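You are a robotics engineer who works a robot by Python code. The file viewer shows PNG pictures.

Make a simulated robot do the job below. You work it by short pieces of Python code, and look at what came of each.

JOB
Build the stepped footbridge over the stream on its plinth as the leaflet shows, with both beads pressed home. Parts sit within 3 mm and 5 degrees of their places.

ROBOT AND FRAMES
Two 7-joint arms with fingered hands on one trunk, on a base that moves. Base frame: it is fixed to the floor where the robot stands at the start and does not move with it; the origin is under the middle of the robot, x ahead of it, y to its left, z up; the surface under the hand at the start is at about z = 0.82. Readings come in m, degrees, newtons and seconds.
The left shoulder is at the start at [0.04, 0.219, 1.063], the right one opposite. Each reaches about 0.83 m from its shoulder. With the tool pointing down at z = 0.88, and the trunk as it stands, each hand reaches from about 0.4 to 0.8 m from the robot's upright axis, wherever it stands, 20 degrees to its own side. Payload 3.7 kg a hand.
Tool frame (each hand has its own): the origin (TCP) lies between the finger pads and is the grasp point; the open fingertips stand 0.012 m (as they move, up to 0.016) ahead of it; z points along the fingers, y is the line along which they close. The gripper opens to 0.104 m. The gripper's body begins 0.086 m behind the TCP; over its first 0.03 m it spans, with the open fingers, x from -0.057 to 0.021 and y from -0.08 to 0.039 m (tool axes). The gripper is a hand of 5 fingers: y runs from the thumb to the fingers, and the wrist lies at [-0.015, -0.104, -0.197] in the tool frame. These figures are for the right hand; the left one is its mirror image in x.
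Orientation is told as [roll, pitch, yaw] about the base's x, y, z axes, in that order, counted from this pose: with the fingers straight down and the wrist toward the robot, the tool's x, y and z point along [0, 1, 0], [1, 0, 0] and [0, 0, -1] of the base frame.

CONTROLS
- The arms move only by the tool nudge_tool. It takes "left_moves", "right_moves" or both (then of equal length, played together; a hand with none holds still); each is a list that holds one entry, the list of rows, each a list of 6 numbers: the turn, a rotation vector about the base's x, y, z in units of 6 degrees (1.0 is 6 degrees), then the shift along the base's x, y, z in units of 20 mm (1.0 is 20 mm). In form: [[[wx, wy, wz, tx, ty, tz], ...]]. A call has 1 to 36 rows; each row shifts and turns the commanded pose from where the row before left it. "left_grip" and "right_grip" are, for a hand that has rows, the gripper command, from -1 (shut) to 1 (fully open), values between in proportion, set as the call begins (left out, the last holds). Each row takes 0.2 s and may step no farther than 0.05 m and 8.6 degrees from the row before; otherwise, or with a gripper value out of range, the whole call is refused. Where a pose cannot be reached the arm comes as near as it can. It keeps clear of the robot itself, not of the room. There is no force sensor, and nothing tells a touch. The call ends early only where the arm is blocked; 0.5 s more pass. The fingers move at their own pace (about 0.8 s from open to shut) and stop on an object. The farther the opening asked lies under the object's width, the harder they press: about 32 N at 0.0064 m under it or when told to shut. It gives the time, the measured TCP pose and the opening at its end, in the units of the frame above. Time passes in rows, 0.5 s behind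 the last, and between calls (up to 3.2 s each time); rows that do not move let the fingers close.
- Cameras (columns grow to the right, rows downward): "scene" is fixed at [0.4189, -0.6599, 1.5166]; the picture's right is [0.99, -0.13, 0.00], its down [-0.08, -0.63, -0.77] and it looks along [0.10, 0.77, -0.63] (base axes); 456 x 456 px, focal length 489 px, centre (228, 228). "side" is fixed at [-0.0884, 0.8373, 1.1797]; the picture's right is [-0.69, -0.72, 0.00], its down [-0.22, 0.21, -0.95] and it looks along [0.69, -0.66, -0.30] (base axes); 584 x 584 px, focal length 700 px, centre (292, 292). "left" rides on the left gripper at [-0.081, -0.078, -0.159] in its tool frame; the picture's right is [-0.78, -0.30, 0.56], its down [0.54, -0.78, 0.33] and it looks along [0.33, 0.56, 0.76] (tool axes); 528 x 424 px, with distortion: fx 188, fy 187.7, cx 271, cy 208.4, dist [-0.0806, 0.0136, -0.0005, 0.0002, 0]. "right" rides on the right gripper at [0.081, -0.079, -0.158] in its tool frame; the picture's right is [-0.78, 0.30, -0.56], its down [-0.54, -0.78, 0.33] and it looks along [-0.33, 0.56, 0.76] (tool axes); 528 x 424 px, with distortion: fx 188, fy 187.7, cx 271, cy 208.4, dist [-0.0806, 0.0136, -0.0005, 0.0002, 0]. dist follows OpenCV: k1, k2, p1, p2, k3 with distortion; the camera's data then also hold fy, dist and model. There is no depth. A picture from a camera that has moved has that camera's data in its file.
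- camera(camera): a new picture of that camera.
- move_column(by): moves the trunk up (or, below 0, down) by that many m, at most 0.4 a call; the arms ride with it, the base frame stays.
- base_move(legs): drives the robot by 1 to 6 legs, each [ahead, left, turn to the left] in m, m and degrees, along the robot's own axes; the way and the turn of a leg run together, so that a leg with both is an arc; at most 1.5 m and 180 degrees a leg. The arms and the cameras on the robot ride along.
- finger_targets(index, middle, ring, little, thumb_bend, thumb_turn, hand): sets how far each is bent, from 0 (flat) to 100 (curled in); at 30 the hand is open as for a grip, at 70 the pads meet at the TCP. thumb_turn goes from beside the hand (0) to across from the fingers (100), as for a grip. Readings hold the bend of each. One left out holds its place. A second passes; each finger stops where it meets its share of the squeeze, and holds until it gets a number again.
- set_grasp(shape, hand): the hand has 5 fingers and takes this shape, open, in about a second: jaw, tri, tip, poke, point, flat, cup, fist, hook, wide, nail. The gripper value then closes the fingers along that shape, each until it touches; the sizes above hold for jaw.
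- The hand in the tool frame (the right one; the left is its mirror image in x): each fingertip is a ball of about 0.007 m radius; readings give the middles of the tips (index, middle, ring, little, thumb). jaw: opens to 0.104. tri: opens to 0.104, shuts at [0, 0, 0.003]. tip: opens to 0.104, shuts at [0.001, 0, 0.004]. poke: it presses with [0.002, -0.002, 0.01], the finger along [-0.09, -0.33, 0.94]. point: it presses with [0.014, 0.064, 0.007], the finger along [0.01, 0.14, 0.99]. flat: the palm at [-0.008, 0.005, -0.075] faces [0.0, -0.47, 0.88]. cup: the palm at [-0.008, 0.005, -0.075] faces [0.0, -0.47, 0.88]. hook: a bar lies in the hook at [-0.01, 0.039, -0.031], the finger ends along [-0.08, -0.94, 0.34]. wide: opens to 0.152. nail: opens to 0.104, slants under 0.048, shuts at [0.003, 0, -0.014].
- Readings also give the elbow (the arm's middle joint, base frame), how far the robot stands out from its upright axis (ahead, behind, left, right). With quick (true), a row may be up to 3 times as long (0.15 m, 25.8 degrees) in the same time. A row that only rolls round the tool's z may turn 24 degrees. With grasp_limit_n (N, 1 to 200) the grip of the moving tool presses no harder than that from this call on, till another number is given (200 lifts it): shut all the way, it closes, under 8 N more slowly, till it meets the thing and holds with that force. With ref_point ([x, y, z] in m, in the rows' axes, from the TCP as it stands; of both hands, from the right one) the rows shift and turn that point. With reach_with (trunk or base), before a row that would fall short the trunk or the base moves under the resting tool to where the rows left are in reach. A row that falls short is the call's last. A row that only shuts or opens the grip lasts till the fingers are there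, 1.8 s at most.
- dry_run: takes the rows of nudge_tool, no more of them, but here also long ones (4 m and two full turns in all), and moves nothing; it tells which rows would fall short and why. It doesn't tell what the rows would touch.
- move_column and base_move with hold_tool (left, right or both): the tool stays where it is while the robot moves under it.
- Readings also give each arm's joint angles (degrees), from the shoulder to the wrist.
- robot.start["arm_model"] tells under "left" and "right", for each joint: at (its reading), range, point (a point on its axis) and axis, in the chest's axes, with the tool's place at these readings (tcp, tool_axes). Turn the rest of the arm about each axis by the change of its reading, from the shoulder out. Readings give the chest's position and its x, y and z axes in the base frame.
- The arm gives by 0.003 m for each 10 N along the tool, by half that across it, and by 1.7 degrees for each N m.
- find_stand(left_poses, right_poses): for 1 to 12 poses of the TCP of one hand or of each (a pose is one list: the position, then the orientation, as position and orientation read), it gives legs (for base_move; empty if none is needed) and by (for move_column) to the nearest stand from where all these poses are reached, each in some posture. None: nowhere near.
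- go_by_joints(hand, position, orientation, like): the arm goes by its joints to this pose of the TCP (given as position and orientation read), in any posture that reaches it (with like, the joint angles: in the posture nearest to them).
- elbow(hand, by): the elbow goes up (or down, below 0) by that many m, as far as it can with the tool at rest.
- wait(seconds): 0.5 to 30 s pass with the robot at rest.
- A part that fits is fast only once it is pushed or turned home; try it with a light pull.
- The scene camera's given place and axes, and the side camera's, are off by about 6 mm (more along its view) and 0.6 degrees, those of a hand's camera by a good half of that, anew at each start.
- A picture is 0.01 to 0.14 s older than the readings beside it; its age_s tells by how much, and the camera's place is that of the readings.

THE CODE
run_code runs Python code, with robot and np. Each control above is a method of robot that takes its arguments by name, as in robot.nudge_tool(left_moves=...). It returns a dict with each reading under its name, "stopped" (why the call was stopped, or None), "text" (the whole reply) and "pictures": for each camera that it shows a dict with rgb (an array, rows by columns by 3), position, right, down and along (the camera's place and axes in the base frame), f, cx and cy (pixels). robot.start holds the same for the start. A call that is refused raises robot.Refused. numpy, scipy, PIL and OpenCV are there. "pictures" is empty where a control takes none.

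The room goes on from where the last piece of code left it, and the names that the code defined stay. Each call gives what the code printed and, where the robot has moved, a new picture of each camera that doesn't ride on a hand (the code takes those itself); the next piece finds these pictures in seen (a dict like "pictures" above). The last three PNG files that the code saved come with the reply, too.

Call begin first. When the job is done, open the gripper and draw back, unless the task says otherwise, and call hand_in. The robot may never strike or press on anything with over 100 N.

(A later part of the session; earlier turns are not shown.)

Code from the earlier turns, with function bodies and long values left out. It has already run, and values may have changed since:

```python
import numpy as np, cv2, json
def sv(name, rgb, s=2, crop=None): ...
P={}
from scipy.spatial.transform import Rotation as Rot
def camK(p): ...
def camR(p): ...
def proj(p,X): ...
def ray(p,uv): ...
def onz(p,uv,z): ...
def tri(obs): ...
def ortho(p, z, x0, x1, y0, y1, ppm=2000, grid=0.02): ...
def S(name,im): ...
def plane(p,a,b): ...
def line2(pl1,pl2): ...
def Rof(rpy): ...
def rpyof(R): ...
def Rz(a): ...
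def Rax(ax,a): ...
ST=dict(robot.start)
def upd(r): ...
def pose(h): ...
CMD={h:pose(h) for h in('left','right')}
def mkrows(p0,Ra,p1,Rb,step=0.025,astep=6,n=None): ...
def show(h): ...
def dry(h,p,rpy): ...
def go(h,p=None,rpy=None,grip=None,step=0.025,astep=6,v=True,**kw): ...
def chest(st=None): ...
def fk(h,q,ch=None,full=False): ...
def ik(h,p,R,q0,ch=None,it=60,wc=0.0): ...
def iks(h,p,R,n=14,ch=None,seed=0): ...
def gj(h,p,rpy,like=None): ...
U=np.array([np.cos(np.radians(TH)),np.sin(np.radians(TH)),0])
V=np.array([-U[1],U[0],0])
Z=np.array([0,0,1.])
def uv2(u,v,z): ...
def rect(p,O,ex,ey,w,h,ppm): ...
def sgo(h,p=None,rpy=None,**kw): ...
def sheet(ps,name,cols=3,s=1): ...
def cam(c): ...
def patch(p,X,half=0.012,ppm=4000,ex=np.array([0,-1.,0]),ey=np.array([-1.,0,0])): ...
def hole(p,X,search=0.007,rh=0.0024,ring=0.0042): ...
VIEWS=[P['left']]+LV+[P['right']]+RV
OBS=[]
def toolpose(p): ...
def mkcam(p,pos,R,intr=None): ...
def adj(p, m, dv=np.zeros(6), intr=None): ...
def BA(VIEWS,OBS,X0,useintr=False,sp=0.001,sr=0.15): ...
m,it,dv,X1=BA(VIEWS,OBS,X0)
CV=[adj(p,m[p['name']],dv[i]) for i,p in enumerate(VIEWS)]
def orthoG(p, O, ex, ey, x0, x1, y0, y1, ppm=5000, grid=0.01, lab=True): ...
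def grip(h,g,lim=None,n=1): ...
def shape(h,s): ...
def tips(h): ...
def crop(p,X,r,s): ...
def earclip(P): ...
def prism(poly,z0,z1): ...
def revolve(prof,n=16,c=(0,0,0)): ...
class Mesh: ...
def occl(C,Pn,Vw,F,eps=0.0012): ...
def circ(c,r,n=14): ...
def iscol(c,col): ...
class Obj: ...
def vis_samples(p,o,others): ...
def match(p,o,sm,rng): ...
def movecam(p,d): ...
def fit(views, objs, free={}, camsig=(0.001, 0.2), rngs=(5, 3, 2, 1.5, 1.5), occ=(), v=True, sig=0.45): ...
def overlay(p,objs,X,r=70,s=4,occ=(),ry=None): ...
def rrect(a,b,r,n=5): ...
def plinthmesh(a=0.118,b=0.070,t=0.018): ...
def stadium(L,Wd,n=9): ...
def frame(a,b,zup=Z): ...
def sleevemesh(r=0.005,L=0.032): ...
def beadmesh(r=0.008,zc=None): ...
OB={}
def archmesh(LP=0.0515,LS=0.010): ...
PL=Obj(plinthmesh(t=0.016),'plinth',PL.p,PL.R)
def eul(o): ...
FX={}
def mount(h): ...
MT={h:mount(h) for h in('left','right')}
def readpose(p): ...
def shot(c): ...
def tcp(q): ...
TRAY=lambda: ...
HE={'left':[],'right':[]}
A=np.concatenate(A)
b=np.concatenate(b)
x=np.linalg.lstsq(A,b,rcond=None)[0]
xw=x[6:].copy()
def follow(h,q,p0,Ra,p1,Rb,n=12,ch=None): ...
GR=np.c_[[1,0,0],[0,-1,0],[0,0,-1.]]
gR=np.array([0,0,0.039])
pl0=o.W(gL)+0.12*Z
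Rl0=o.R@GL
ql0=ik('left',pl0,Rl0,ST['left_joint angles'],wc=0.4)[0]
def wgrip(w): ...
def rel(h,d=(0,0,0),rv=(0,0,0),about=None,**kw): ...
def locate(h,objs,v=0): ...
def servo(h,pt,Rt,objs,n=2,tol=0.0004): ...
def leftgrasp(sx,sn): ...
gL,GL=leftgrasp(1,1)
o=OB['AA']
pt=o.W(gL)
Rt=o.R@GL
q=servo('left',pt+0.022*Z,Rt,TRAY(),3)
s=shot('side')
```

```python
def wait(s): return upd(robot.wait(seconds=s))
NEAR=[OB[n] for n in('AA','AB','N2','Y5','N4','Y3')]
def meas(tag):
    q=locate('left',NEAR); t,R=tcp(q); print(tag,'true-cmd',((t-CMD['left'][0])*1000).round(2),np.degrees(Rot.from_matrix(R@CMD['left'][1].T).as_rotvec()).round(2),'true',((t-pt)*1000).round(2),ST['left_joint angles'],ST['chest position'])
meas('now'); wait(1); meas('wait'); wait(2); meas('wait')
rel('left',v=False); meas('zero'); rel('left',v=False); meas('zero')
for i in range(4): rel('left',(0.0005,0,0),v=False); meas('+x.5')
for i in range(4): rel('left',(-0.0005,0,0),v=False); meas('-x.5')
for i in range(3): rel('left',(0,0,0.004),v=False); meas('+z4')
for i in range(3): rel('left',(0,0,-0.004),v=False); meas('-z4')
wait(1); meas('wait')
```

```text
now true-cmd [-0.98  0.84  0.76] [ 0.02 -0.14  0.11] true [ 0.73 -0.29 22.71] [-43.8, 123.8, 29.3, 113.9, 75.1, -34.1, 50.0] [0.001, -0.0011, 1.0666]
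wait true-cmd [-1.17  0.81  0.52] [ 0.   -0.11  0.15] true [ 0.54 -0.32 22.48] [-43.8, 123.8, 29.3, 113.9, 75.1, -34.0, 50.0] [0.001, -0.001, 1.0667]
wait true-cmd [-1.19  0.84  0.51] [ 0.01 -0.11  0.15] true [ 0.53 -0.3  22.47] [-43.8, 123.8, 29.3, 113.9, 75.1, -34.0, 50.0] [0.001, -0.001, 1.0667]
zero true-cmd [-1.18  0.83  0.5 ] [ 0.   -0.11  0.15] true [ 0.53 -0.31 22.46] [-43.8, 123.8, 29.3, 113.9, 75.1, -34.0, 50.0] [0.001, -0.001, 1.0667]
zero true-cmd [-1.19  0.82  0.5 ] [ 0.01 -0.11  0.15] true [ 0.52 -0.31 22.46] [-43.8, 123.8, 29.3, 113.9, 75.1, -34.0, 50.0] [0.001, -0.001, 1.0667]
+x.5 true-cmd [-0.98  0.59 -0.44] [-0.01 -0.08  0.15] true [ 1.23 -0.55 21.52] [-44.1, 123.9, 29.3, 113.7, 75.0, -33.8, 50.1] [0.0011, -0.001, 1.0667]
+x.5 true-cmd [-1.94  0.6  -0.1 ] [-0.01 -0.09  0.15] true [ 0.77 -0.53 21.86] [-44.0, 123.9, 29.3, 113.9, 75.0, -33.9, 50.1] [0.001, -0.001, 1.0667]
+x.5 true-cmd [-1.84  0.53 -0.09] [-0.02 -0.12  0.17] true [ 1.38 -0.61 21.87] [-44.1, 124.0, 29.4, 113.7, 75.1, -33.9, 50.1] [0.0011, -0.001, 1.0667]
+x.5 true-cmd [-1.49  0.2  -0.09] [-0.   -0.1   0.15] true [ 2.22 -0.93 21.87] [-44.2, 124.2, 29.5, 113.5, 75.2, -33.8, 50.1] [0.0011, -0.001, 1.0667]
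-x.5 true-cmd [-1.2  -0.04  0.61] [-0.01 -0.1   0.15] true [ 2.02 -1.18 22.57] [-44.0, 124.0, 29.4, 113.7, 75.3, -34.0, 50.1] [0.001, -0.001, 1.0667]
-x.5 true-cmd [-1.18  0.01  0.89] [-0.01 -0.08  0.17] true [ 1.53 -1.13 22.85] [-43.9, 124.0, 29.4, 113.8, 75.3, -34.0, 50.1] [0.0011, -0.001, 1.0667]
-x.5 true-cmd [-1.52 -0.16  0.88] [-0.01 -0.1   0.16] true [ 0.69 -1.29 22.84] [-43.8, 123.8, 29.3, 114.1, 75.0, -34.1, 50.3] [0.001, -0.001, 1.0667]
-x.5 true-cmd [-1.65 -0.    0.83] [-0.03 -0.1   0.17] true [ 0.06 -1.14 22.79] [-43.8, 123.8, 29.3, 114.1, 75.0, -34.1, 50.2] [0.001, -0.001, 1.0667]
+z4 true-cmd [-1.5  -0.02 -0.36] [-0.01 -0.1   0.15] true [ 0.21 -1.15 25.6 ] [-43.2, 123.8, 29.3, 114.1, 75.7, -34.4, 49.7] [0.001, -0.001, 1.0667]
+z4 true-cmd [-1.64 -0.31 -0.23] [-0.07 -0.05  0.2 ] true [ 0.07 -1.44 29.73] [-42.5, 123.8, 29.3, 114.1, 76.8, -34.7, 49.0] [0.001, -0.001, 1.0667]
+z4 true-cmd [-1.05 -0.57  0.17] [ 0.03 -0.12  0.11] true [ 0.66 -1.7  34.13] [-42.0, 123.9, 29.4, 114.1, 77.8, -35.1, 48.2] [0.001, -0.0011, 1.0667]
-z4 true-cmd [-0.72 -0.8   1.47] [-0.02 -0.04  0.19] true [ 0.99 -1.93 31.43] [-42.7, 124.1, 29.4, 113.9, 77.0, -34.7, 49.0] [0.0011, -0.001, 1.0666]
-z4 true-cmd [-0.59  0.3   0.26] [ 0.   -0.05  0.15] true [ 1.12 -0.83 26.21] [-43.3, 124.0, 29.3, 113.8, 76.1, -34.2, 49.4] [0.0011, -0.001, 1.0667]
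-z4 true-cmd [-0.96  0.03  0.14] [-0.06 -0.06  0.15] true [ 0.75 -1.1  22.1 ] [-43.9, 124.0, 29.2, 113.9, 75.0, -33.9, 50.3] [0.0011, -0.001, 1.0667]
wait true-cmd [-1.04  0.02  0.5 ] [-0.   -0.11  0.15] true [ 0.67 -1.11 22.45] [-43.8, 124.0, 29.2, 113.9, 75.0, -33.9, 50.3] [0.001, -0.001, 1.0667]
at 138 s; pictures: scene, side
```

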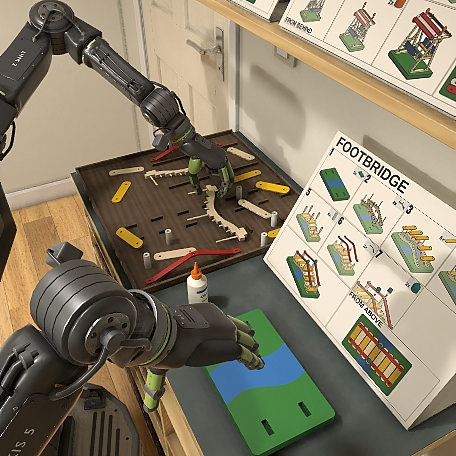

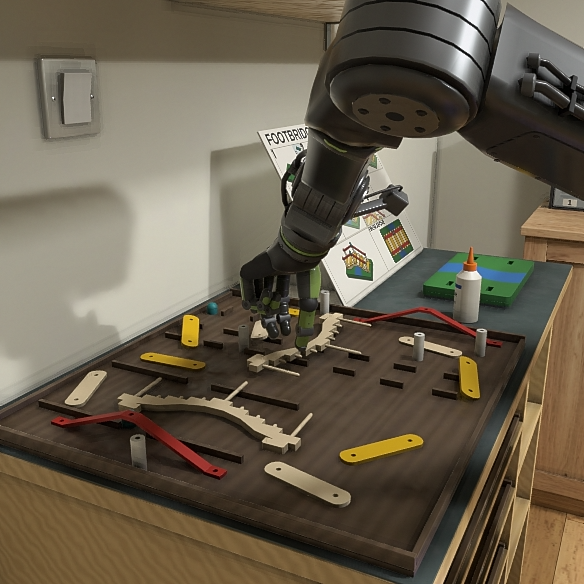

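```python
rel('left',(-0.0005,0.0008,-0.0222),step=0.008,v=False)
q=servo('left',pt,Rt,NEAR,2,0.0007)
grip('left',wgrip(0.006),lim=10); print(ST['left_gripper_width'],tips('left')[[0,1,4]]*1000)
def inhand(q,o):
    t,R=tcp(q); return R.T@(o.p-t),R.T@o.R
def carry(q,o,ih):
    t,R=tcp(q); o.p=t+R@ih[0]; o.R=R@ih[1]
A1=OB['AA']; A1.gone=True
q=shot('left'); s=shot('side'); fit([q,s],TRAY()+[A1],{A1:[.002]*3+[3]*3},v=0); ih=inhand(q,A1); print(ih[0]*1000,A1.p,eul(A1))
rel('left',(0,0,0.02),step=0.006)
q=locate('left',TRAY()); carry(q,A1,ih); s=shot('side'); fit([q,s],TRAY()+[A1],{A1:[.002]*3+[5]*3},v=0); ih=inhand(q,A1); print(ih[0]*1000,A1.p,eul(A1))
sheet([overlay(q,[A1],pt,100,3.5),overlay(s,[A1],pt,70,5)],'a.png',2)
```

```text
servo err mm [-0.59 -0.5  -0.61] deg [ 0.15  0.2  -0.4 ] sd [0.06 0.04 0.07]
  servo err mm [-0.22 -0.05 -0.24] deg [-0.38  0.21  0.13] sd [0.06 0.04 0.07]
0.0133 [[ -8.7  12.1   4.2]
 [  7.6  13.6   4.6]
 [ -0.4 -14.3   2.8]]
[-36.1094  39.6222   3.469 ] [0.5221 0.2373 0.8391] [-87.9  -0.4 102.7]
left p [0.49   0.2815 0.8608] err mm [-1.8  1.  -1. ] rpy [0.0, 0.6, -12.7] aerr [ 0.2 -0.  -0.1] w 0.0129
[-35.5747  39.9178   5.6736] [0.5219 0.2384 0.8558] [-88.2  -2.8 103.2]
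at 142 s; pictures: scene, side, a.png
```

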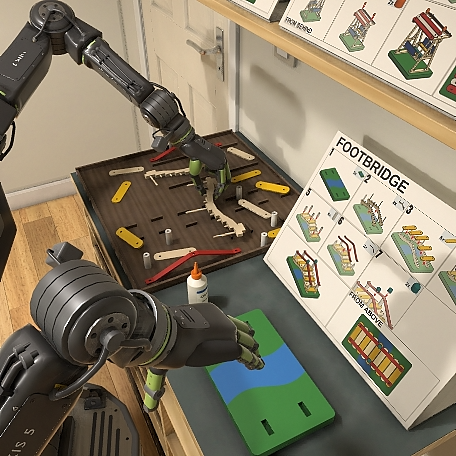

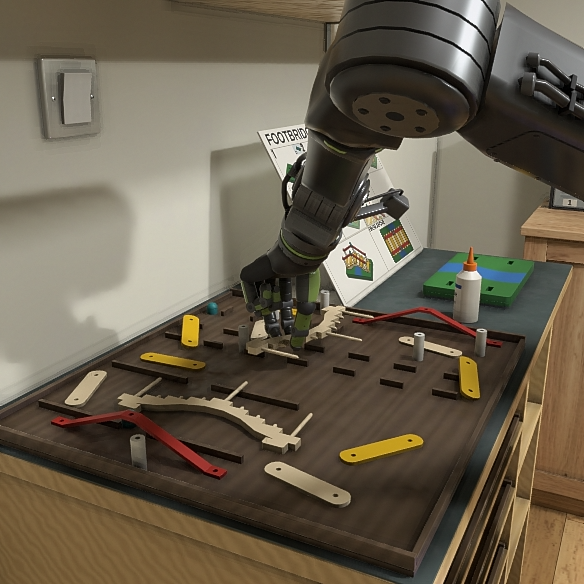

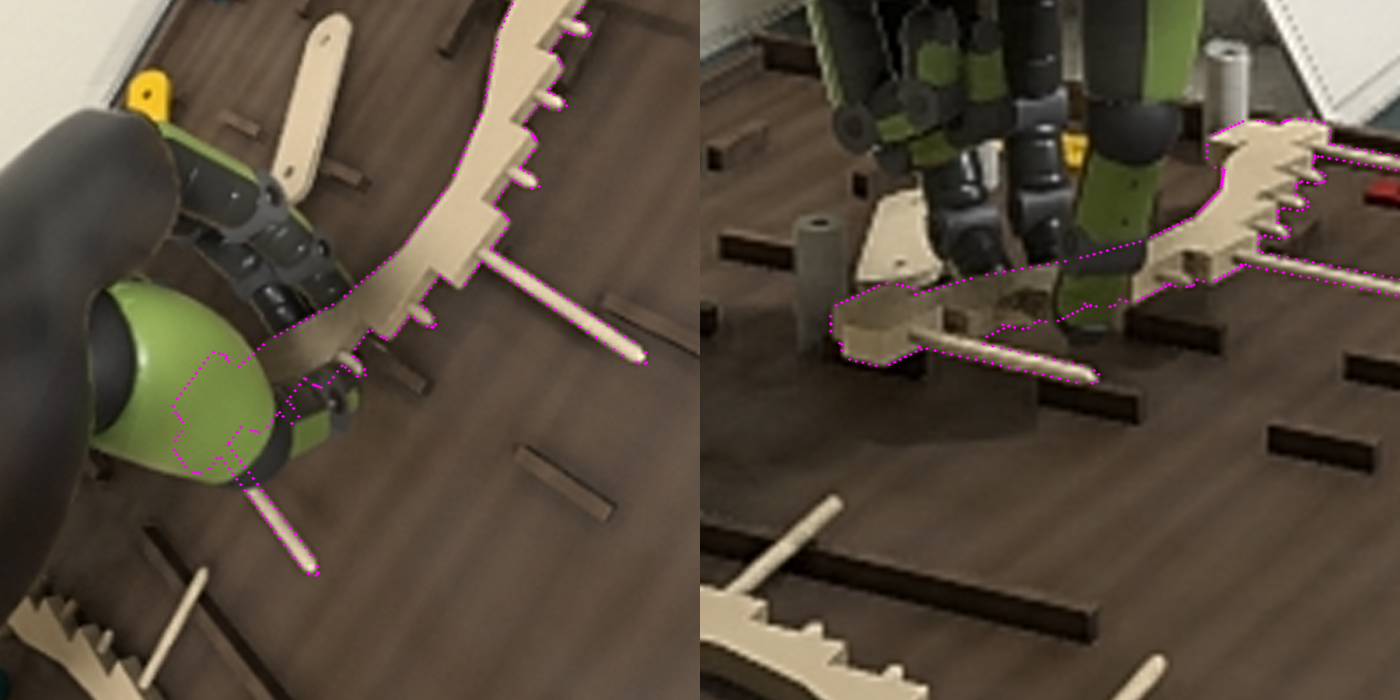

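```python
rel('left',(0,0,0.10),step=0.015)
HP=np.array([0.45,0.12,1.02]); HR=Rz(80)@Rof([0,-20,0])
Ra=HR@GR.T; pa=HP-Ra@gR
Rl=Ra@ih[1].T; pl_=pa-Rl@ih[0]; print(pl_,rpyof(Rl))
r=sgo('left',pl_,Rl,astep=4); show('left')
shape('right','tri'); grip('right',wgrip(0.034))
sgo('right',HP-0.085*HR[:,2]+[0,-0.12,0.0],HR); show('right')
q=shot('left'); carry(q,A1,ih); q2=shot('right'); s=shot('side'); s2=shot('scene')
sheet([overlay(x_,[A1],pa,r_,s_) for x_,r_,s_ in((q,130,2),(q2,130,2),(s,130,2),(s2,130,2))],'a.png',2)
```

```text
left p [0.4891 0.2828 0.9622] err mm [-2.7  2.3  0.4] rpy [0.0, 0.8, -12.5] aerr [0.2 0.2 0.1] w 0.0129
[0.4027 0.1376 1.0036] [-48.9191  56.1259  28.5378]
left p [0.4012 0.1363 1.0027] err mm [-1.5 -1.3 -0.9] rpy [-48.7, 56.4, 28.5] aerr [-0.   0.3 -0.2] w 0.0129
left p [0.4012 0.1363 1.0027] rpy [-48.7, 56.4, 28.5] w 0.0129 q [-28.8, 122.6, 33.0, 119.7, 138.5, -44.6, 97.0] t 148.9
right p [ 0.445  -0.0297  1.1004] err mm [ 0.  -1.1  0.5] rpy [0.0, -20.0, 79.9] aerr [ 0.  -0.  -0.1] w 0.0347
right p [ 0.445  -0.0297  1.1004] rpy [0.0, -20.0, 79.9] w 0.0347 q [82.1, 31.2, -41.0, 98.1, 102.8, -79.6, -12.0] t 155.6
at 156 s; pictures: scene, side, a.png
```

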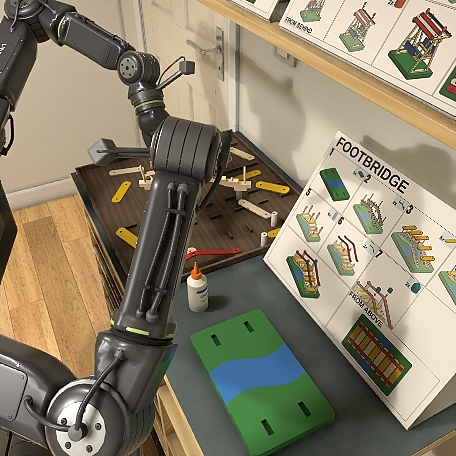

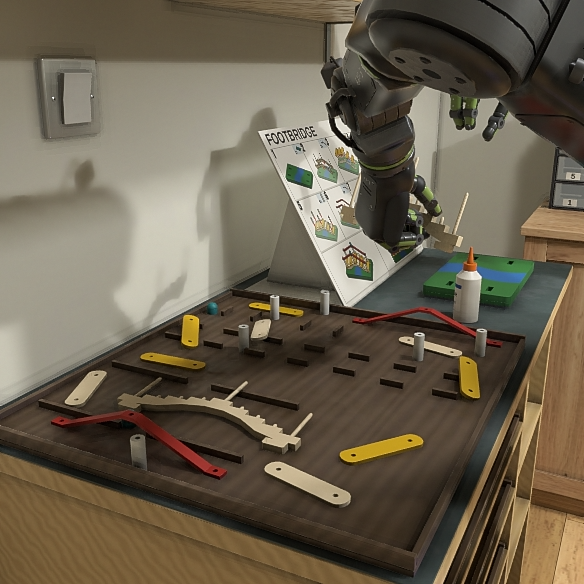

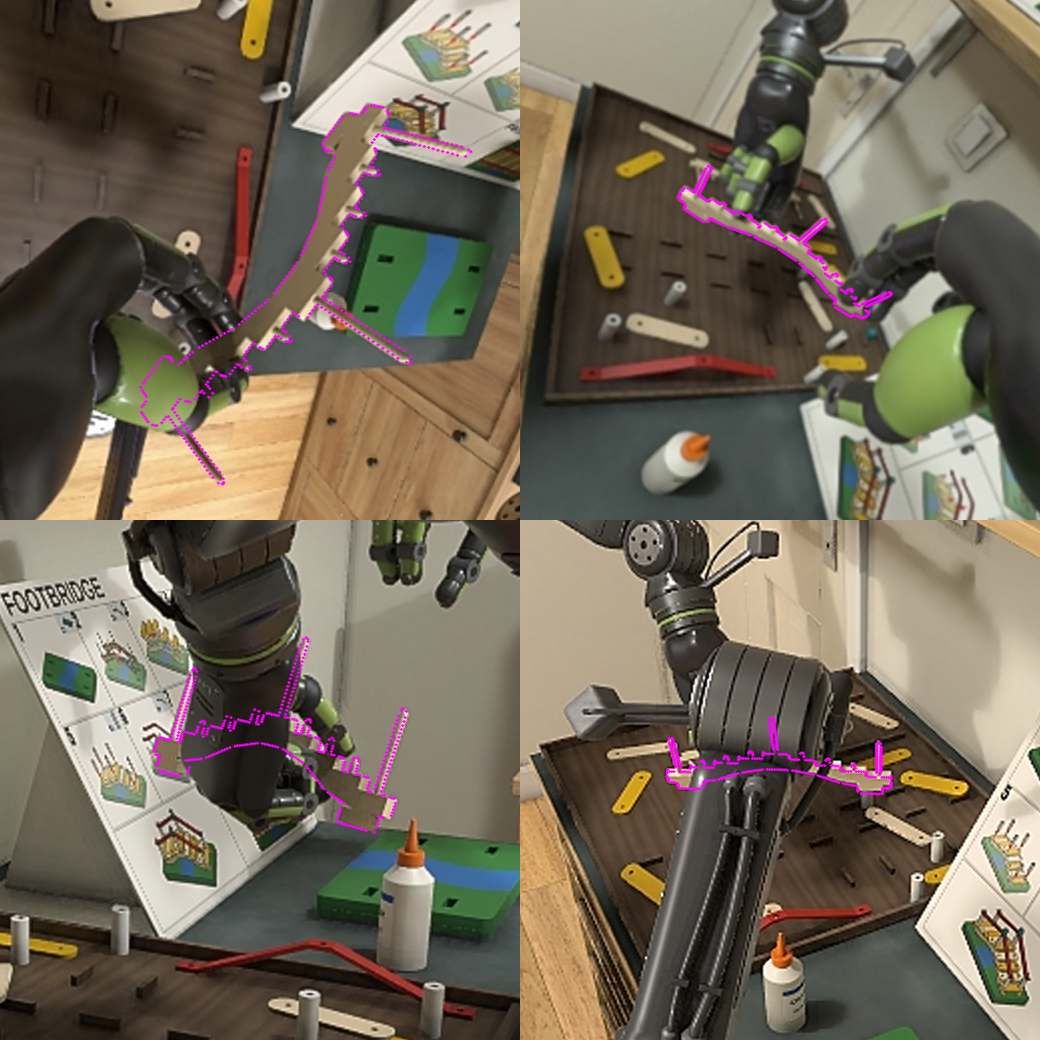

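```python
sgo('right',HP-0.075*HR[:,2],HR)
def meas_ho(o):
    q=shot('left'); q2=shot('right'); s=shot('side'); fit([q,q2,s],[o],{o:[.002]*3+[2]*3},v=0,rngs=(3,2,1.5)); return q,q2,s
q,q2,s=meas_ho(A1); t,R=tcp(q2); print('right in arch',A1.R.T@(t-A1.p)*1000,np.degrees(Rot.from_matrix((A1.R@GR)@R.T).as_rotvec()))
tgt=A1.W(gR); Rt=A1.R@GR
rel('right',tgt-0.035*Rt[:,2]-t,np.degrees(Rot.from_matrix(Rt@R.T).as_rotvec()),step=0.01)
q,q2,s=meas_ho(A1); t,R=tcp(q2); print('right in arch',A1.R.T@(t-A1.p)*1000,np.degrees(Rot.from_matrix((A1.R@GR)@R.T).as_rotvec()))
sheet([overlay(x_,[A1],A1.W([0,0,0.04]),r_,s_) for x_,r_,s_ in((q,100,2.6),(q2,100,2.6),(s,100,2.6))],'a.png',3)
```

```text
right p [0.4443 0.0929 1.0918] err mm [-1.2 -1.8  1.3] rpy [0.0, -20.0, 79.9] aerr [ 0.  -0.  -0.1] w 0.0347
right in arch [ -0.2379   0.0668 116.9125] [ 0.8993 -0.4251  0.1197]
right p [0.4479 0.1093 1.0508] err mm [-0.2 -0.6  0.4] rpy [-0.4, -20.8, 80.1] aerr [-0.2 -0.1 -0.2] w 0.0347
right in arch [-0.9364  0.4599 72.6672] [-0.0239  0.1218  0.0799]
at 159 s; pictures: scene, side, a.png
```

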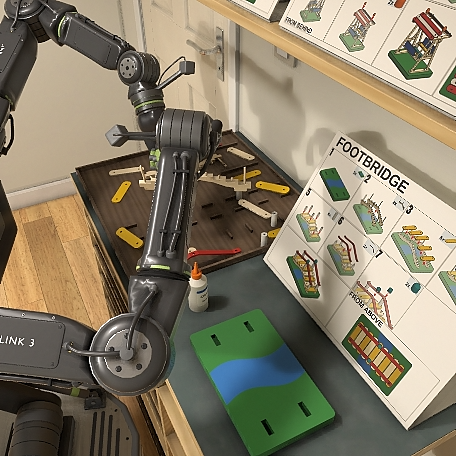

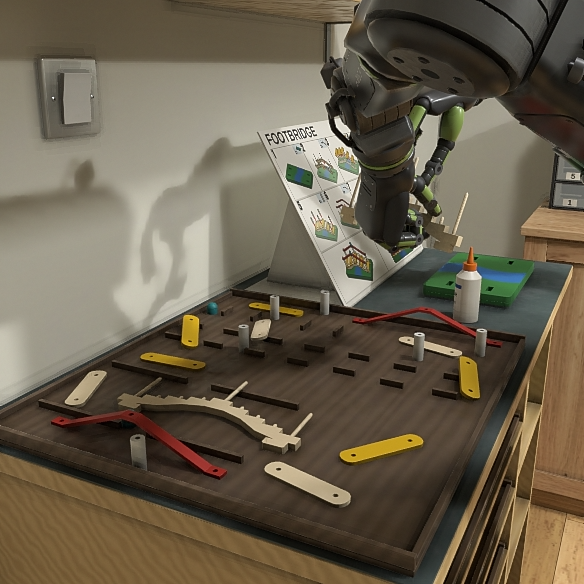

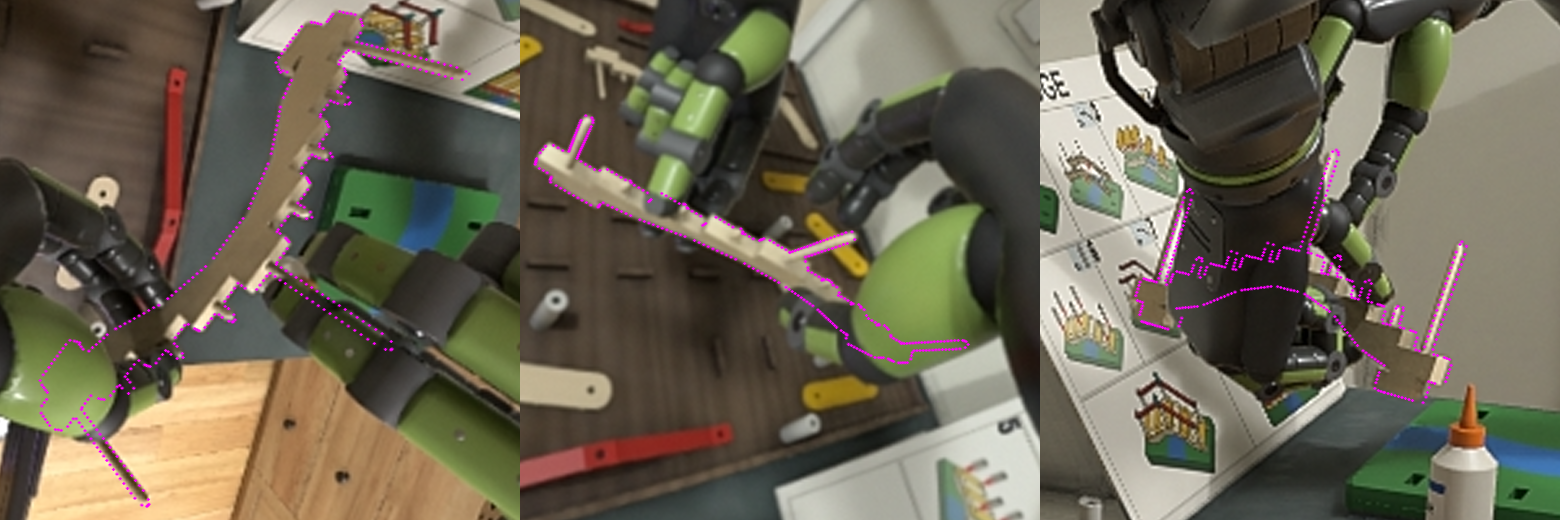

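```python
def toarch(o,g):
    q,q2,s=meas_ho(o); t,R=tcp(q2); e=o.R.T@(t-o.p)-g; print('right in arch err',(e*1000).round(2)); return o.W(g)-t,np.degrees(Rot.from_matrix((o.R@GR)@R.T).as_rotvec())
d,rv=toarch(A1,gR); rel('right',d,rv,step=0.008)
d,rv=toarch(A1,gR)
if np.abs(d).max()>0.0008: rel('right',d,rv); d,rv=toarch(A1,gR)
grip('right',-1,lim=20); print(ST['right_gripper_width'],tips('right')[[0,1,4]]*1000)
d,rv=toarch(A1,gR); print(rv)
q,q2,s=meas_ho(A1)
sheet([overlay(x_,[A1],A1.W([0,0,0.04]),r_,s_) for x_,r_,s_ in((q,100,2.6),(q2,100,2.6),(s,100,2.6))],'a.png',3)
```

```text
right in arch err [-0.94  0.48 33.68]
right p [0.4492 0.1217 1.0182] err mm [-0.1 -0.5 -0.8] rpy [-0.4, -20.8, 80.1] aerr [-0.1 -0.2 -0.2] w 0.0347
right in arch err [ 0.52  0.08 -0.96]
right p [0.4483 0.1202 1.0186] err mm [-1.4 -1.6 -1.4] rpy [-0.4, -20.8, 80.1] aerr [ 0.2 -0.2  0.1] w 0.0347
right in arch err [ 0.06  0.17 -0.83]
0.0048 [[  2.7   5.    3. ]
 [ -7.4   3.6   2.2]
 [  0.8 -13.5   1.6]]
right in arch err [-0.67  0.31  0.72]
[-1.3583  1.0303 -2.2205]
at 163 s; pictures: scene, side, a.png
```

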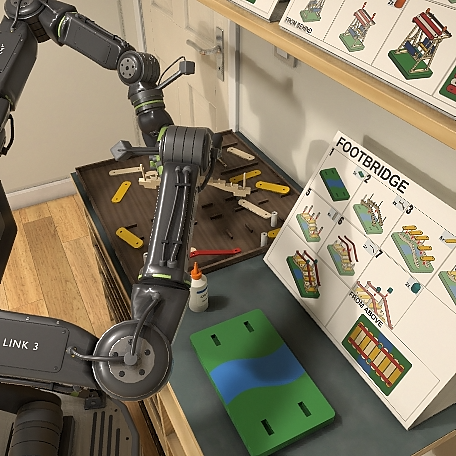

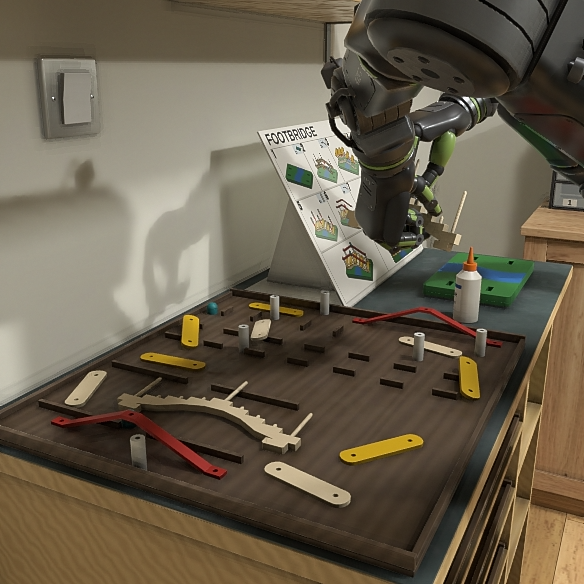

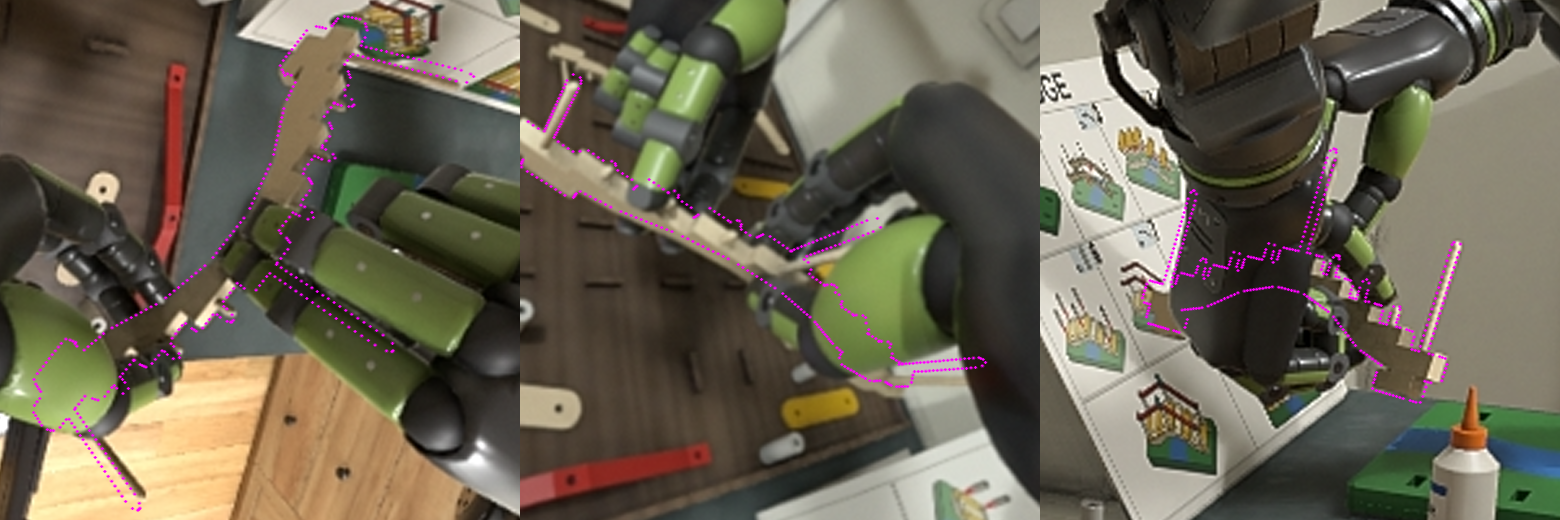

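```python
grip('left',wgrip(0.036))
zl=CMD['left'][1][:,2]; rel('left',-0.03*zl,step=0.008,v=False); rel('left',-0.07*zl,v=False)
q=shot('left'); q2=shot('right'); s=shot('side'); s2=shot('scene')
fit([q,q2,s,s2],[A1],{A1:[.006]*3+[8]*3},v=1,rngs=(9,7,5,3,2,1.5))
ihR=inhand(q2,A1); print(ihR[0]*1000,np.degrees(Rot.from_matrix(ihR[1]@GR).as_rotvec()),ST['right_gripper_width'],tips('right')[[0,1,4]]*1000)
sheet([overlay(x_,[A1],A1.W([0,0,0.04]),r_,s_) for x_,r_,s_ in((q,100,2.6),(q2,130,2),(s,100,2.6))],'a.png',3)
```

```text
fit 0w:222/423(0.33) 1w:170/326(0.18) 2w:149/407(0.77) 3w:223/362(0.23)
[ 1.5742 -6.8937 39.8519] [ 3.0997  2.1312 -4.9227] 0.0027 [[  8.5   2.9   4.2]
 [ -8.6   5.1   3.3]
 [ -1.5 -12.5   2.1]]
at 167 s; pictures: scene, side, a.png
```

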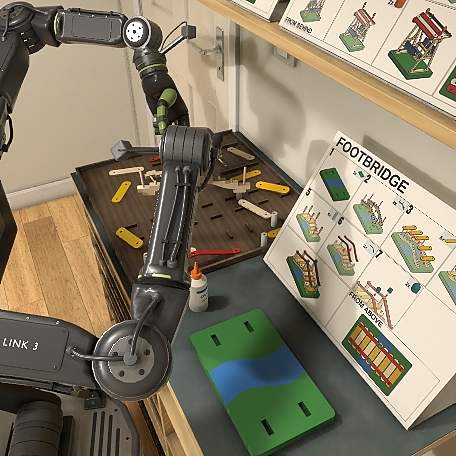

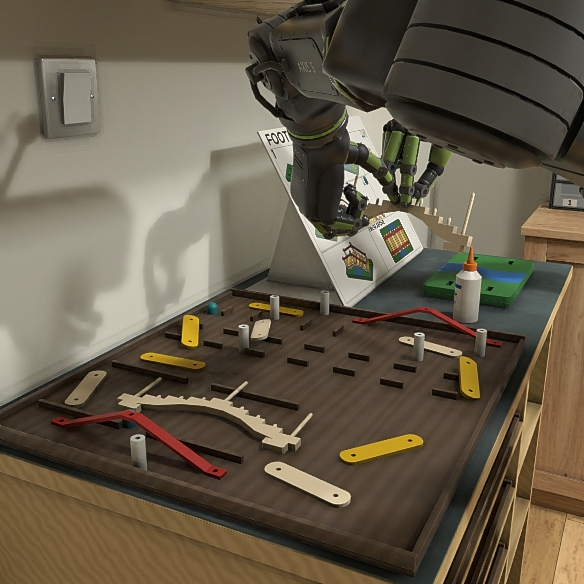

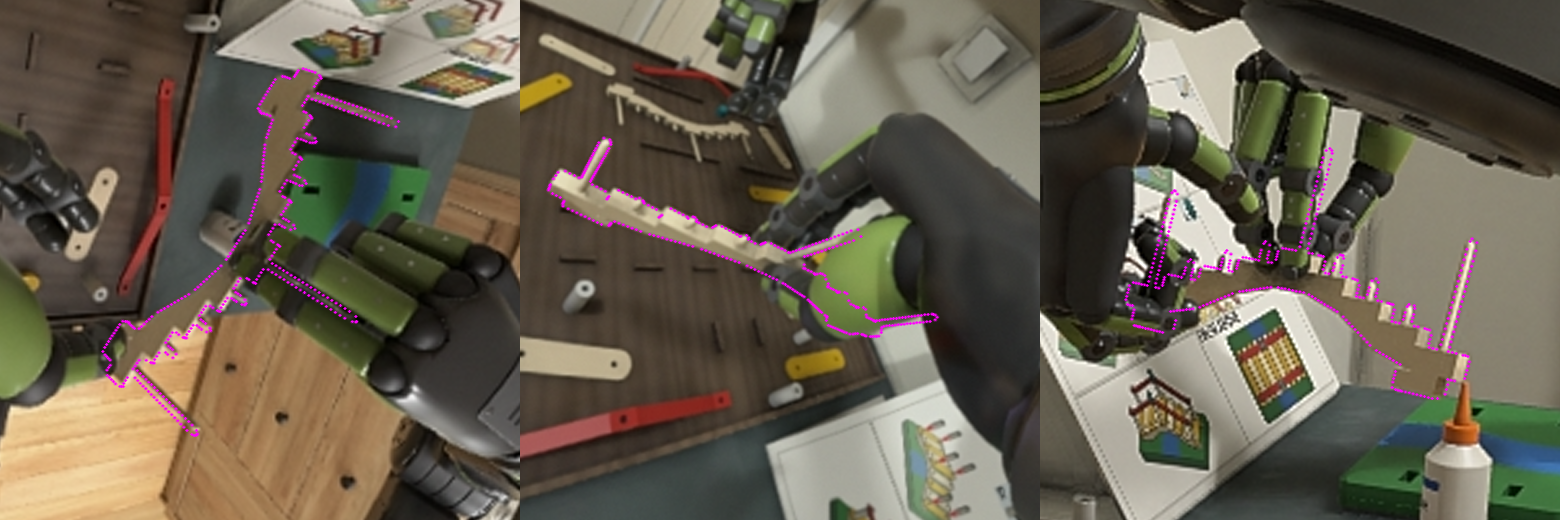

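```python
rel('left',(0,0.08,0.02),v=False)
sgo('left',(0.42,0.32,1.02),(0,0,-40))
def handfor(ih,p,R): Rh=R@ih[1].T; return p-Rh@ih[0],Rh
ARt=PL.R@Rz(180); APf=PL.W([0,0.032,0]); APn=PL.W([0,-0.032,0])
ph,Rh=handfor(ihR,APf,ARt); print(ph,rpyof(Rh))
sgo('right',(0.45,-0.05,1.04),(0,0,45),astep=4); sgo('right',ph+0.12*Z-0.03*U,Rh,astep=4); sgo('right',ph+0.035*Z,Rh,step=0.015); show('right')
q2=locate('right',[PL]); carry(q2,A1,ihR); s=shot('side'); s2=shot('scene')
fit([q2,s,s2],[A1,PL],{A1:[.002]*3+[3]*3},v=2)
def relto(o,p,R): return (R.T@(o.p-p)*1000).round(2),np.degrees(Rot.from_matrix(R.T@o.R).as_rotvec()).round(2)
print(relto(A1,APf,ARt))
sheet([overlay(x_,[A1,PL],APf+0.03*Z,r_,s_) for x_,r_,s_ in((q2,130,2),(s,65,4),(s2,87,3))],'a.png',3)
```

```text
left p [0.4184 0.319  1.0192] err mm [-1.6 -1.  -0.8] rpy [-0.2, 0.0, -39.9] aerr [-0.2  0.1  0.1] w 0.0361
[ 0.5543 -0.191   0.8828] [-1.9975 -3.1868 14.3418]
right p [ 0.4502 -0.0498  1.0395] err mm [ 0.2  0.2 -0.5] rpy [0.1, 0.2, 45.0] aerr [-0.1  0.2 -0. ] w 0.002
right p [ 0.5245 -0.2028  1.0012] err mm [-1.5 -1.8 -1.6] rpy [-1.9, -3.4, 14.3] aerr [ 0.1 -0.2 -0. ] w 0.0028
right p [ 0.5534 -0.1923  0.9161] err mm [-0.9 -1.3 -1.7] rpy [-1.9, -3.4, 14.3] aerr [ 0.1 -0.2 -0. ] w 0.0038
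right p [ 0.5534 -0.1923  0.9161] rpy [-1.9, -3.4, 14.3] w 0.0038 q [75.1, 48.1, -62.9, 104.9, 58.0, -76.8, 37.5] t 179.8
 fit 0w:150/331(0.14) 0p:328/420(0.09) 1w:149/306(0.45) 1p:373/474(0.18) 2w:171/335(0.10) 2p:390/452(0.10)
  cam 0 [ 0.04 -0.21 -0.04  0.13  0.03 -0.01] sd [0.14 0.12 0.16 0.08 0.1  0.03]
  cam 1 [-0.09 -0.12  0.33  0.02  0.01 -0.02] sd [0.2  0.26 0.18 0.02 0.03 0.02]
  cam 2 [ 0.08  0.15 -0.06 -0.    0.01 -0.01] sd [0.17 0.18 0.23 0.03 0.03 0.02]
  obj wood [ 2.63  1.03 -0.36  2.72 -0.7  -0.3 ] sd [0.12 0.11 0.2  0.15 0.11 0.06]
(array([ 1.56,  2.05, 32.78]), array([ 2.66, -0.61, -0.29]))
at 180 s; pictures: scene, side, a.png
```

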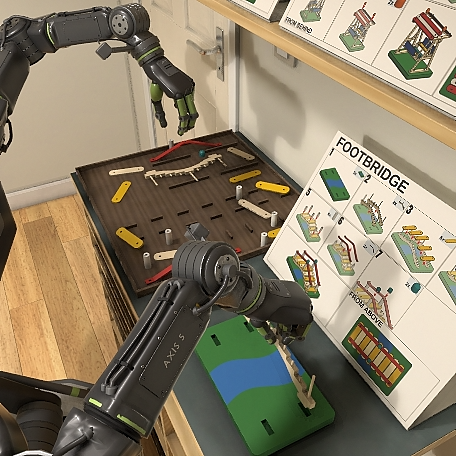

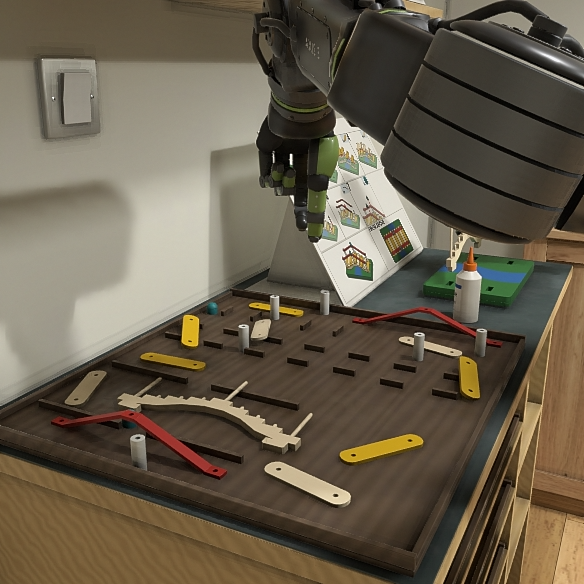

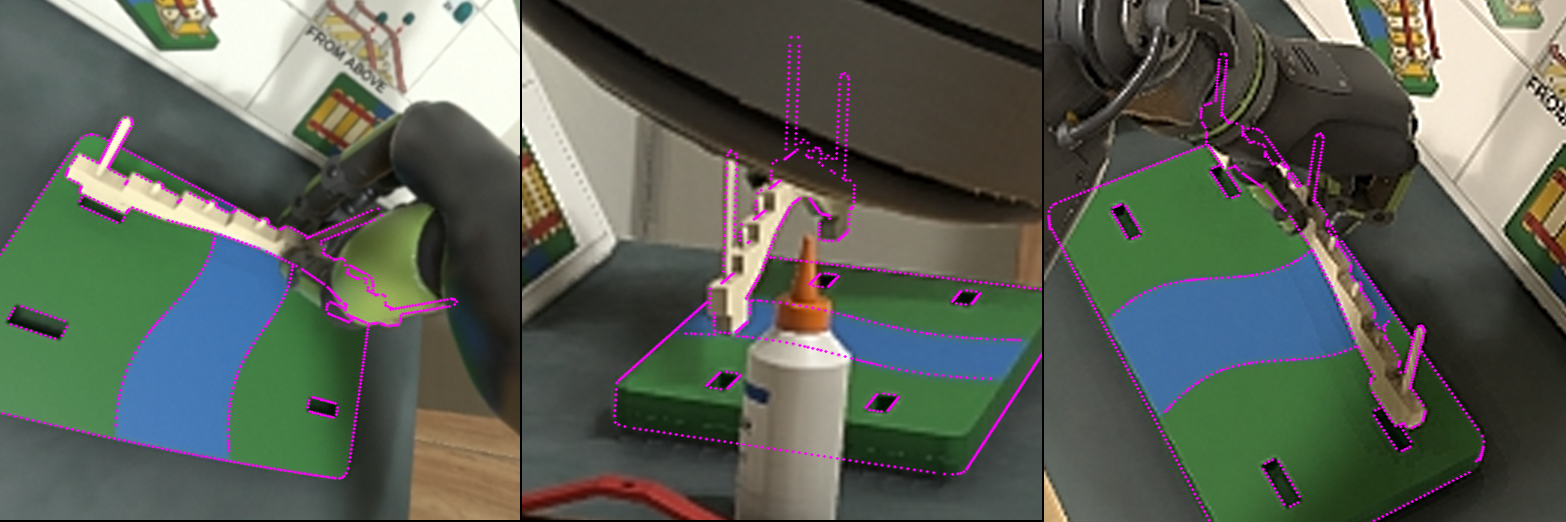

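```python
for i in range(3):
    wait(1.5); q2=shot('right'); s2=shot('scene'); fit([q2,s2],[A1,PL],{A1:[.002]*3+[3]*3},v=0,rngs=(3,2,1.5)); print(relto(A1,APf,ARt),ST['right_gripper_width'],(tips('right')[[0,1,4]]*1000).round(1).tolist())
LIB2=r'''
BOT=np.array([0.4385,-0.031,0.0])
def spheres(h,p,R,q=None,ch=None,hand=True):
    sx=1 if h=='right' else -1; out=[]
    L=[((-0.015,0.0,-0.02),0.035),((-0.015,0.035,-0.04),0.04),((0.0,-0.035,-0.04),0.03),((-0.015,-0.02,-0.09),0.048),((-0.015,-0.06,-0.135),0.048),((-0.015,-0.104,-0.197),0.06),((0.085,-0.085,-0.17),0.028),((0.04,-0.095,-0.185),0.02)]
    for c,r in L: out.append(np.r_[p+R@(np.array(c)*[sx,1,1]),r])
    if q is not None:
        pts=fk(h,q,ch,True)[2]
        for s in np.linspace(0.15,1,6): out.append(np.r_[pts[5]+(pts[3]-pts[5])*s,0.05+0.025*s])
        for s in np.linspace(0.2,0.8,4): out.append(np.r_[pts[3]+(pts[1]-pts[3])*s,0.07])
    return np.array(out)
def envclear(sp,bridge=True):
    c=sp[:,:3]; r=sp[:,3]; u=c@U; v=c@V; z=c[:,2]; d={}
    def box(u0,u1,v0,v1,z0,z1): return (np.linalg.norm(np.maximum(np.maximum(np.c_[u0-u,v0-v,z0-z],np.c_[u-u1,v-v1,z-z1]),0),axis=1)-r).min()
    d['table']=box(0.27,0.8,-0.56,0.42,0,0.826); d['tray']=box(0.29,0.78,-0.13,0.40,0,0.865); d['wall']=(0.785-u-r).min(); d['shelf']=box(0.565,0.8,-0.7,0.5,1.235,1.7)
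    d['bottle']=(np.hypot(np.maximum(np.linalg.norm(c[:,:2]-BOT[:2],axis=1)-0.02,0),np.maximum(z-0.94,0))-r).min()
    dl=np.maximum((u-0.576)*-0.865+(z-0.826)*0.503,z-1.10); dv=np.maximum(np.maximum(v+0.12,-0.525-v),0); d['leaflet']=(np.hypot(np.maximum(dl,0),dv)-r).min()
    if bridge: d['bridge']=box(0.35,0.495,-0.485,-0.245,0,0.945)
    k=min(d,key=d.get); return d[k],k
def sphclear(a,b): return (np.linalg.norm(a[:,None,:3]-b[None,:,:3],axis=2)-a[:,None,3]-b[None,:,3]).min()
def rayclear(C,X,sp):
    d=X-C; L=np.linalg.norm(d); d=d/L; t=np.clip((sp[:,:3]-C)@d,0,L); return (np.linalg.norm(C+t[:,None]*d-sp[:,:3],axis=1)-sp[:,3]).min()
def viewpose(h,C,X,px,spin):
    p0=dict(P[h]); p0.update(position=np.zeros(3),right=[1,0,0],down=[0,1,0],along=[0,0,1]); a=ray(p0,px)[0]; d=(X-C)/np.linalg.norm(X-C)
    ax=np.cross(a,d); Rc=Rax(d,spin)@Rax(ax,np.degrees(np.arccos(np.clip(a@d,-1,1))))
    R=Rc@MT[h][1].T; return C-R@MT[h][0],R
def findview(h,X,dirs,other,dist=(0.16,0.3),n=1500,pts=(),seed=0,ch=None,top=5,q0=None,clr=0.025):
    rs=np.random.RandomState(seed); cand=[]; p0=dict(P[h])
    for i in range(n):
        az=np.radians(rs.uniform(*dirs[0])); el=np.radians(rs.uniform(*dirs[1])); D=rs.uniform(*dist)
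        C=X+D*(np.cos(el)*(np.cos(az)*U+np.sin(az)*V)+np.sin(el)*Z)
        px=np.array([rs.uniform(280,470),rs.uniform(50,370)]) if rs.rand()<0.6 else np.array([rs.uniform(90,470),rs.uniform(45,130)])
        if h=='right': px[0]=542-px[0]
        p,R=viewpose(h,C,X,px,rs.uniform(-180,180)); sp=spheres(h,p,R)
        if R[2,2]>0.35 or envclear(sp)[0]<clr or min(sphclear(sp,o) for o in other)<clr: continue
        if len(pts):
            uv=proj(mkcam(p0,C,R@MT[h][1]),pts)
            if (uv<8).any() or (uv[:,0]>520).any() or (uv[:,1]>416).any() or min(rayclear(C,x,sp[:6]) for x in pts)<-0.005: continue
        cand.append((D*(ray(mkcam(p0,C,np.eye(3)),px)[0][2])**0.7,p,R,C,px,np.degrees([az,el])))
    cand.sort(key=lambda c:c[0]); out=[]
    for sc,p,R,C,px,ae in cand[:120]:
        q,e,mg=ik(h,p,R,ST[h+'_joint angles'] if q0 is None else q0,ch,it=30,wc=0.4)
        if e>1e-3 or mg<8: continue
        sp=spheres(h,p,R,q,ch)
        if envclear(sp)[0]<clr or min(sphclear(sp,o) for o in other)<clr: continue
        out.append((p,R,q,C)); print(round(sc,3),p.round(3),rpyof(R).round(),'cam',C.round(2),'az,el',ae.round(),'px',px.round(),'q',q.round(),round(mg))
        if len(out)>=top: break
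    return out
def cur(h): return spheres(h,*pose(h),ST[h+'_joint angles'])
def pathclear(h,p1,R1,other=None,n=8,bridge=True):
    p0,Ra=CMD[h]; q=np.array(ST[h+'_joint angles']); rv=Rot.from_matrix(R1@Ra.T).as_rotvec(); out=[]
    oth=cur('left' if h=='right' else 'right')
    for s in np.arange(1,n+1)/n:
        p=p0+(np.array(p1)-p0)*s; R=Rot.from_rotvec(rv*s).as_matrix()@Ra; q=ik(h,p,R,q,it=19,wc=0.2)[0]; sp=spheres(h,p,R,q)
        out.append(min(envclear(sp,bridge),(sphclear(sp,oth),'arm')))
    return min(out)
'''
open('lib2.py','w').write(LIB2); exec(LIB2)
print(tri([(CV[15],(172,603-424)),(CV[16],(726-528,722-424)),(FX['side'],(471,247)),(FX['scene'],(196,261))]))
c=findview('left',APf+0.02*Z,((100,200),(15,50)),[cur('right')],pts=[PL.W([s*0.1,0.032,0]) for s in(-1,1)],dist=(0.2,0.4),n=4000)
```

```text
(array([ 2.49,  1.03, 32.32]), array([-0.14, -2.49,  4.2 ])) 0.0041 [[9.3, 2.5, 3.5], [-10.1, 5.0, 3.0], [0.3, -13.2, 2.3]]
(array([ 2.37,  1.16, 32.4 ]), array([-0.51, -2.  ,  5.47])) 0.0034 [[9.7, 3.4, 3.9], [-9.0, 5.4, 3.2], [-0.1, -13.3, 2.6]]
(array([ 2.42,  1.03, 32.19]), array([-0.6 , -1.92,  5.68])) 0.0038 [[9.1, 2.7, 4.4], [-9.0, 5.4, 3.2], [-0.1, -13.3, 2.6]]
(array([ 0.4369, -0.029 ,  0.9307]), [array([-0.8, -6. ]), array([2.8, 3.1]), array([0.7, 0.8]), array([-1.2,  1.8])])
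at 184 s; pictures: scene, side
```

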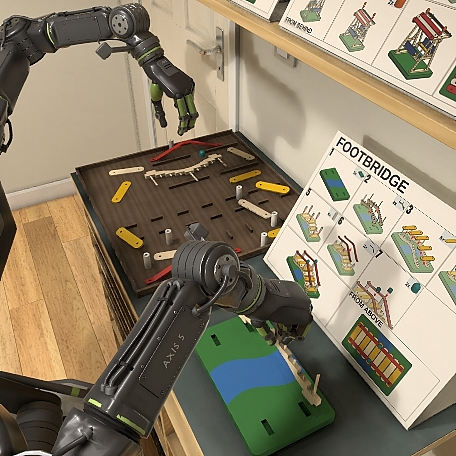

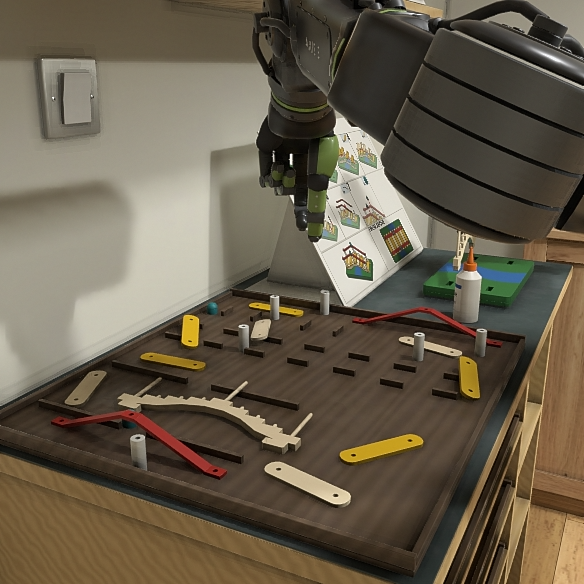

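```python
def watch(n=3,dt=1.5,o=None,P_=None):
    o=o or A1; P_=APf if P_ is None else P_
    for i in range(n):
        wait(dt); q2=shot('right'); s2=shot('scene'); fit([q2,s2],[o,PL],{o:[.003]*3+[4]*3},v=0,rngs=(7,4,2,1.5)); print(relto(o,P_,ARt),ST['right_gripper_width'],(tips('right')[[0,1,4]]*1000).round(1).tolist())
    return q2,s2
watch(2)
grip('right',-1,lim=10)
q2,s2=watch(5)
sheet([overlay(x_,[A1],APf+0.03*Z,r_,s_) for x_,r_,s_ in((q2,130,2),(s2,87,3))],'a.png',3)
```

```text
(array([ 2.25,  0.82, 32.14]), array([-0.42, -1.54,  3.97])) 0.0039 [[9.1, 2.7, 4.4], [-9.0, 5.4, 3.2], [-0.1, -13.3, 2.6]]
(array([ 1.24,  1.19, 32.71]), array([ 0.23, -0.33, -2.68])) 0.0057 [[9.1, 2.7, 4.4], [-12.5, 3.3, 2.1], [0.8, -14.6, 2.2]]
(array([ 1.86,  0.04, 32.26]), array([-1.95, -1.84, -2.  ])) 0.0048 [[8.0, 4.0, 3.4], [-8.9, 3.7, 1.9], [-0.7, -14.5, 2.9]]
(array([ 1.9 ,  0.07, 32.36]), array([-2.04, -1.92, -1.98])) 0.0048 [[8.0, 4.0, 3.4], [-8.9, 3.7, 1.9], [-0.7, -14.5, 2.9]]
(array([ 1.51,  0.47, 32.49]), array([-1.3 , -1.32, -2.8 ])) 0.0048 [[8.9, 3.6, 3.8], [-9.8, 4.7, 3.3], [-0.2, -14.2, 2.4]]
(array([ 1.33,  1.14, 32.3 ]), array([-0.23, -0.88, -2.97])) 0.0047 [[8.9, 3.6, 3.8], [-9.8, 4.7, 3.3], [-0.2, -14.2, 2.4]]
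(array([ 1.36,  1.42, 32.45]), array([ 0.29, -0.85, -4.33])) 0.0051 [[8.9, 3.6, 3.8], [-8.8, 3.3, 2.0], [1.3, -14.3, 1.8]]
at 195 s; pictures: scene, side, a.png
```

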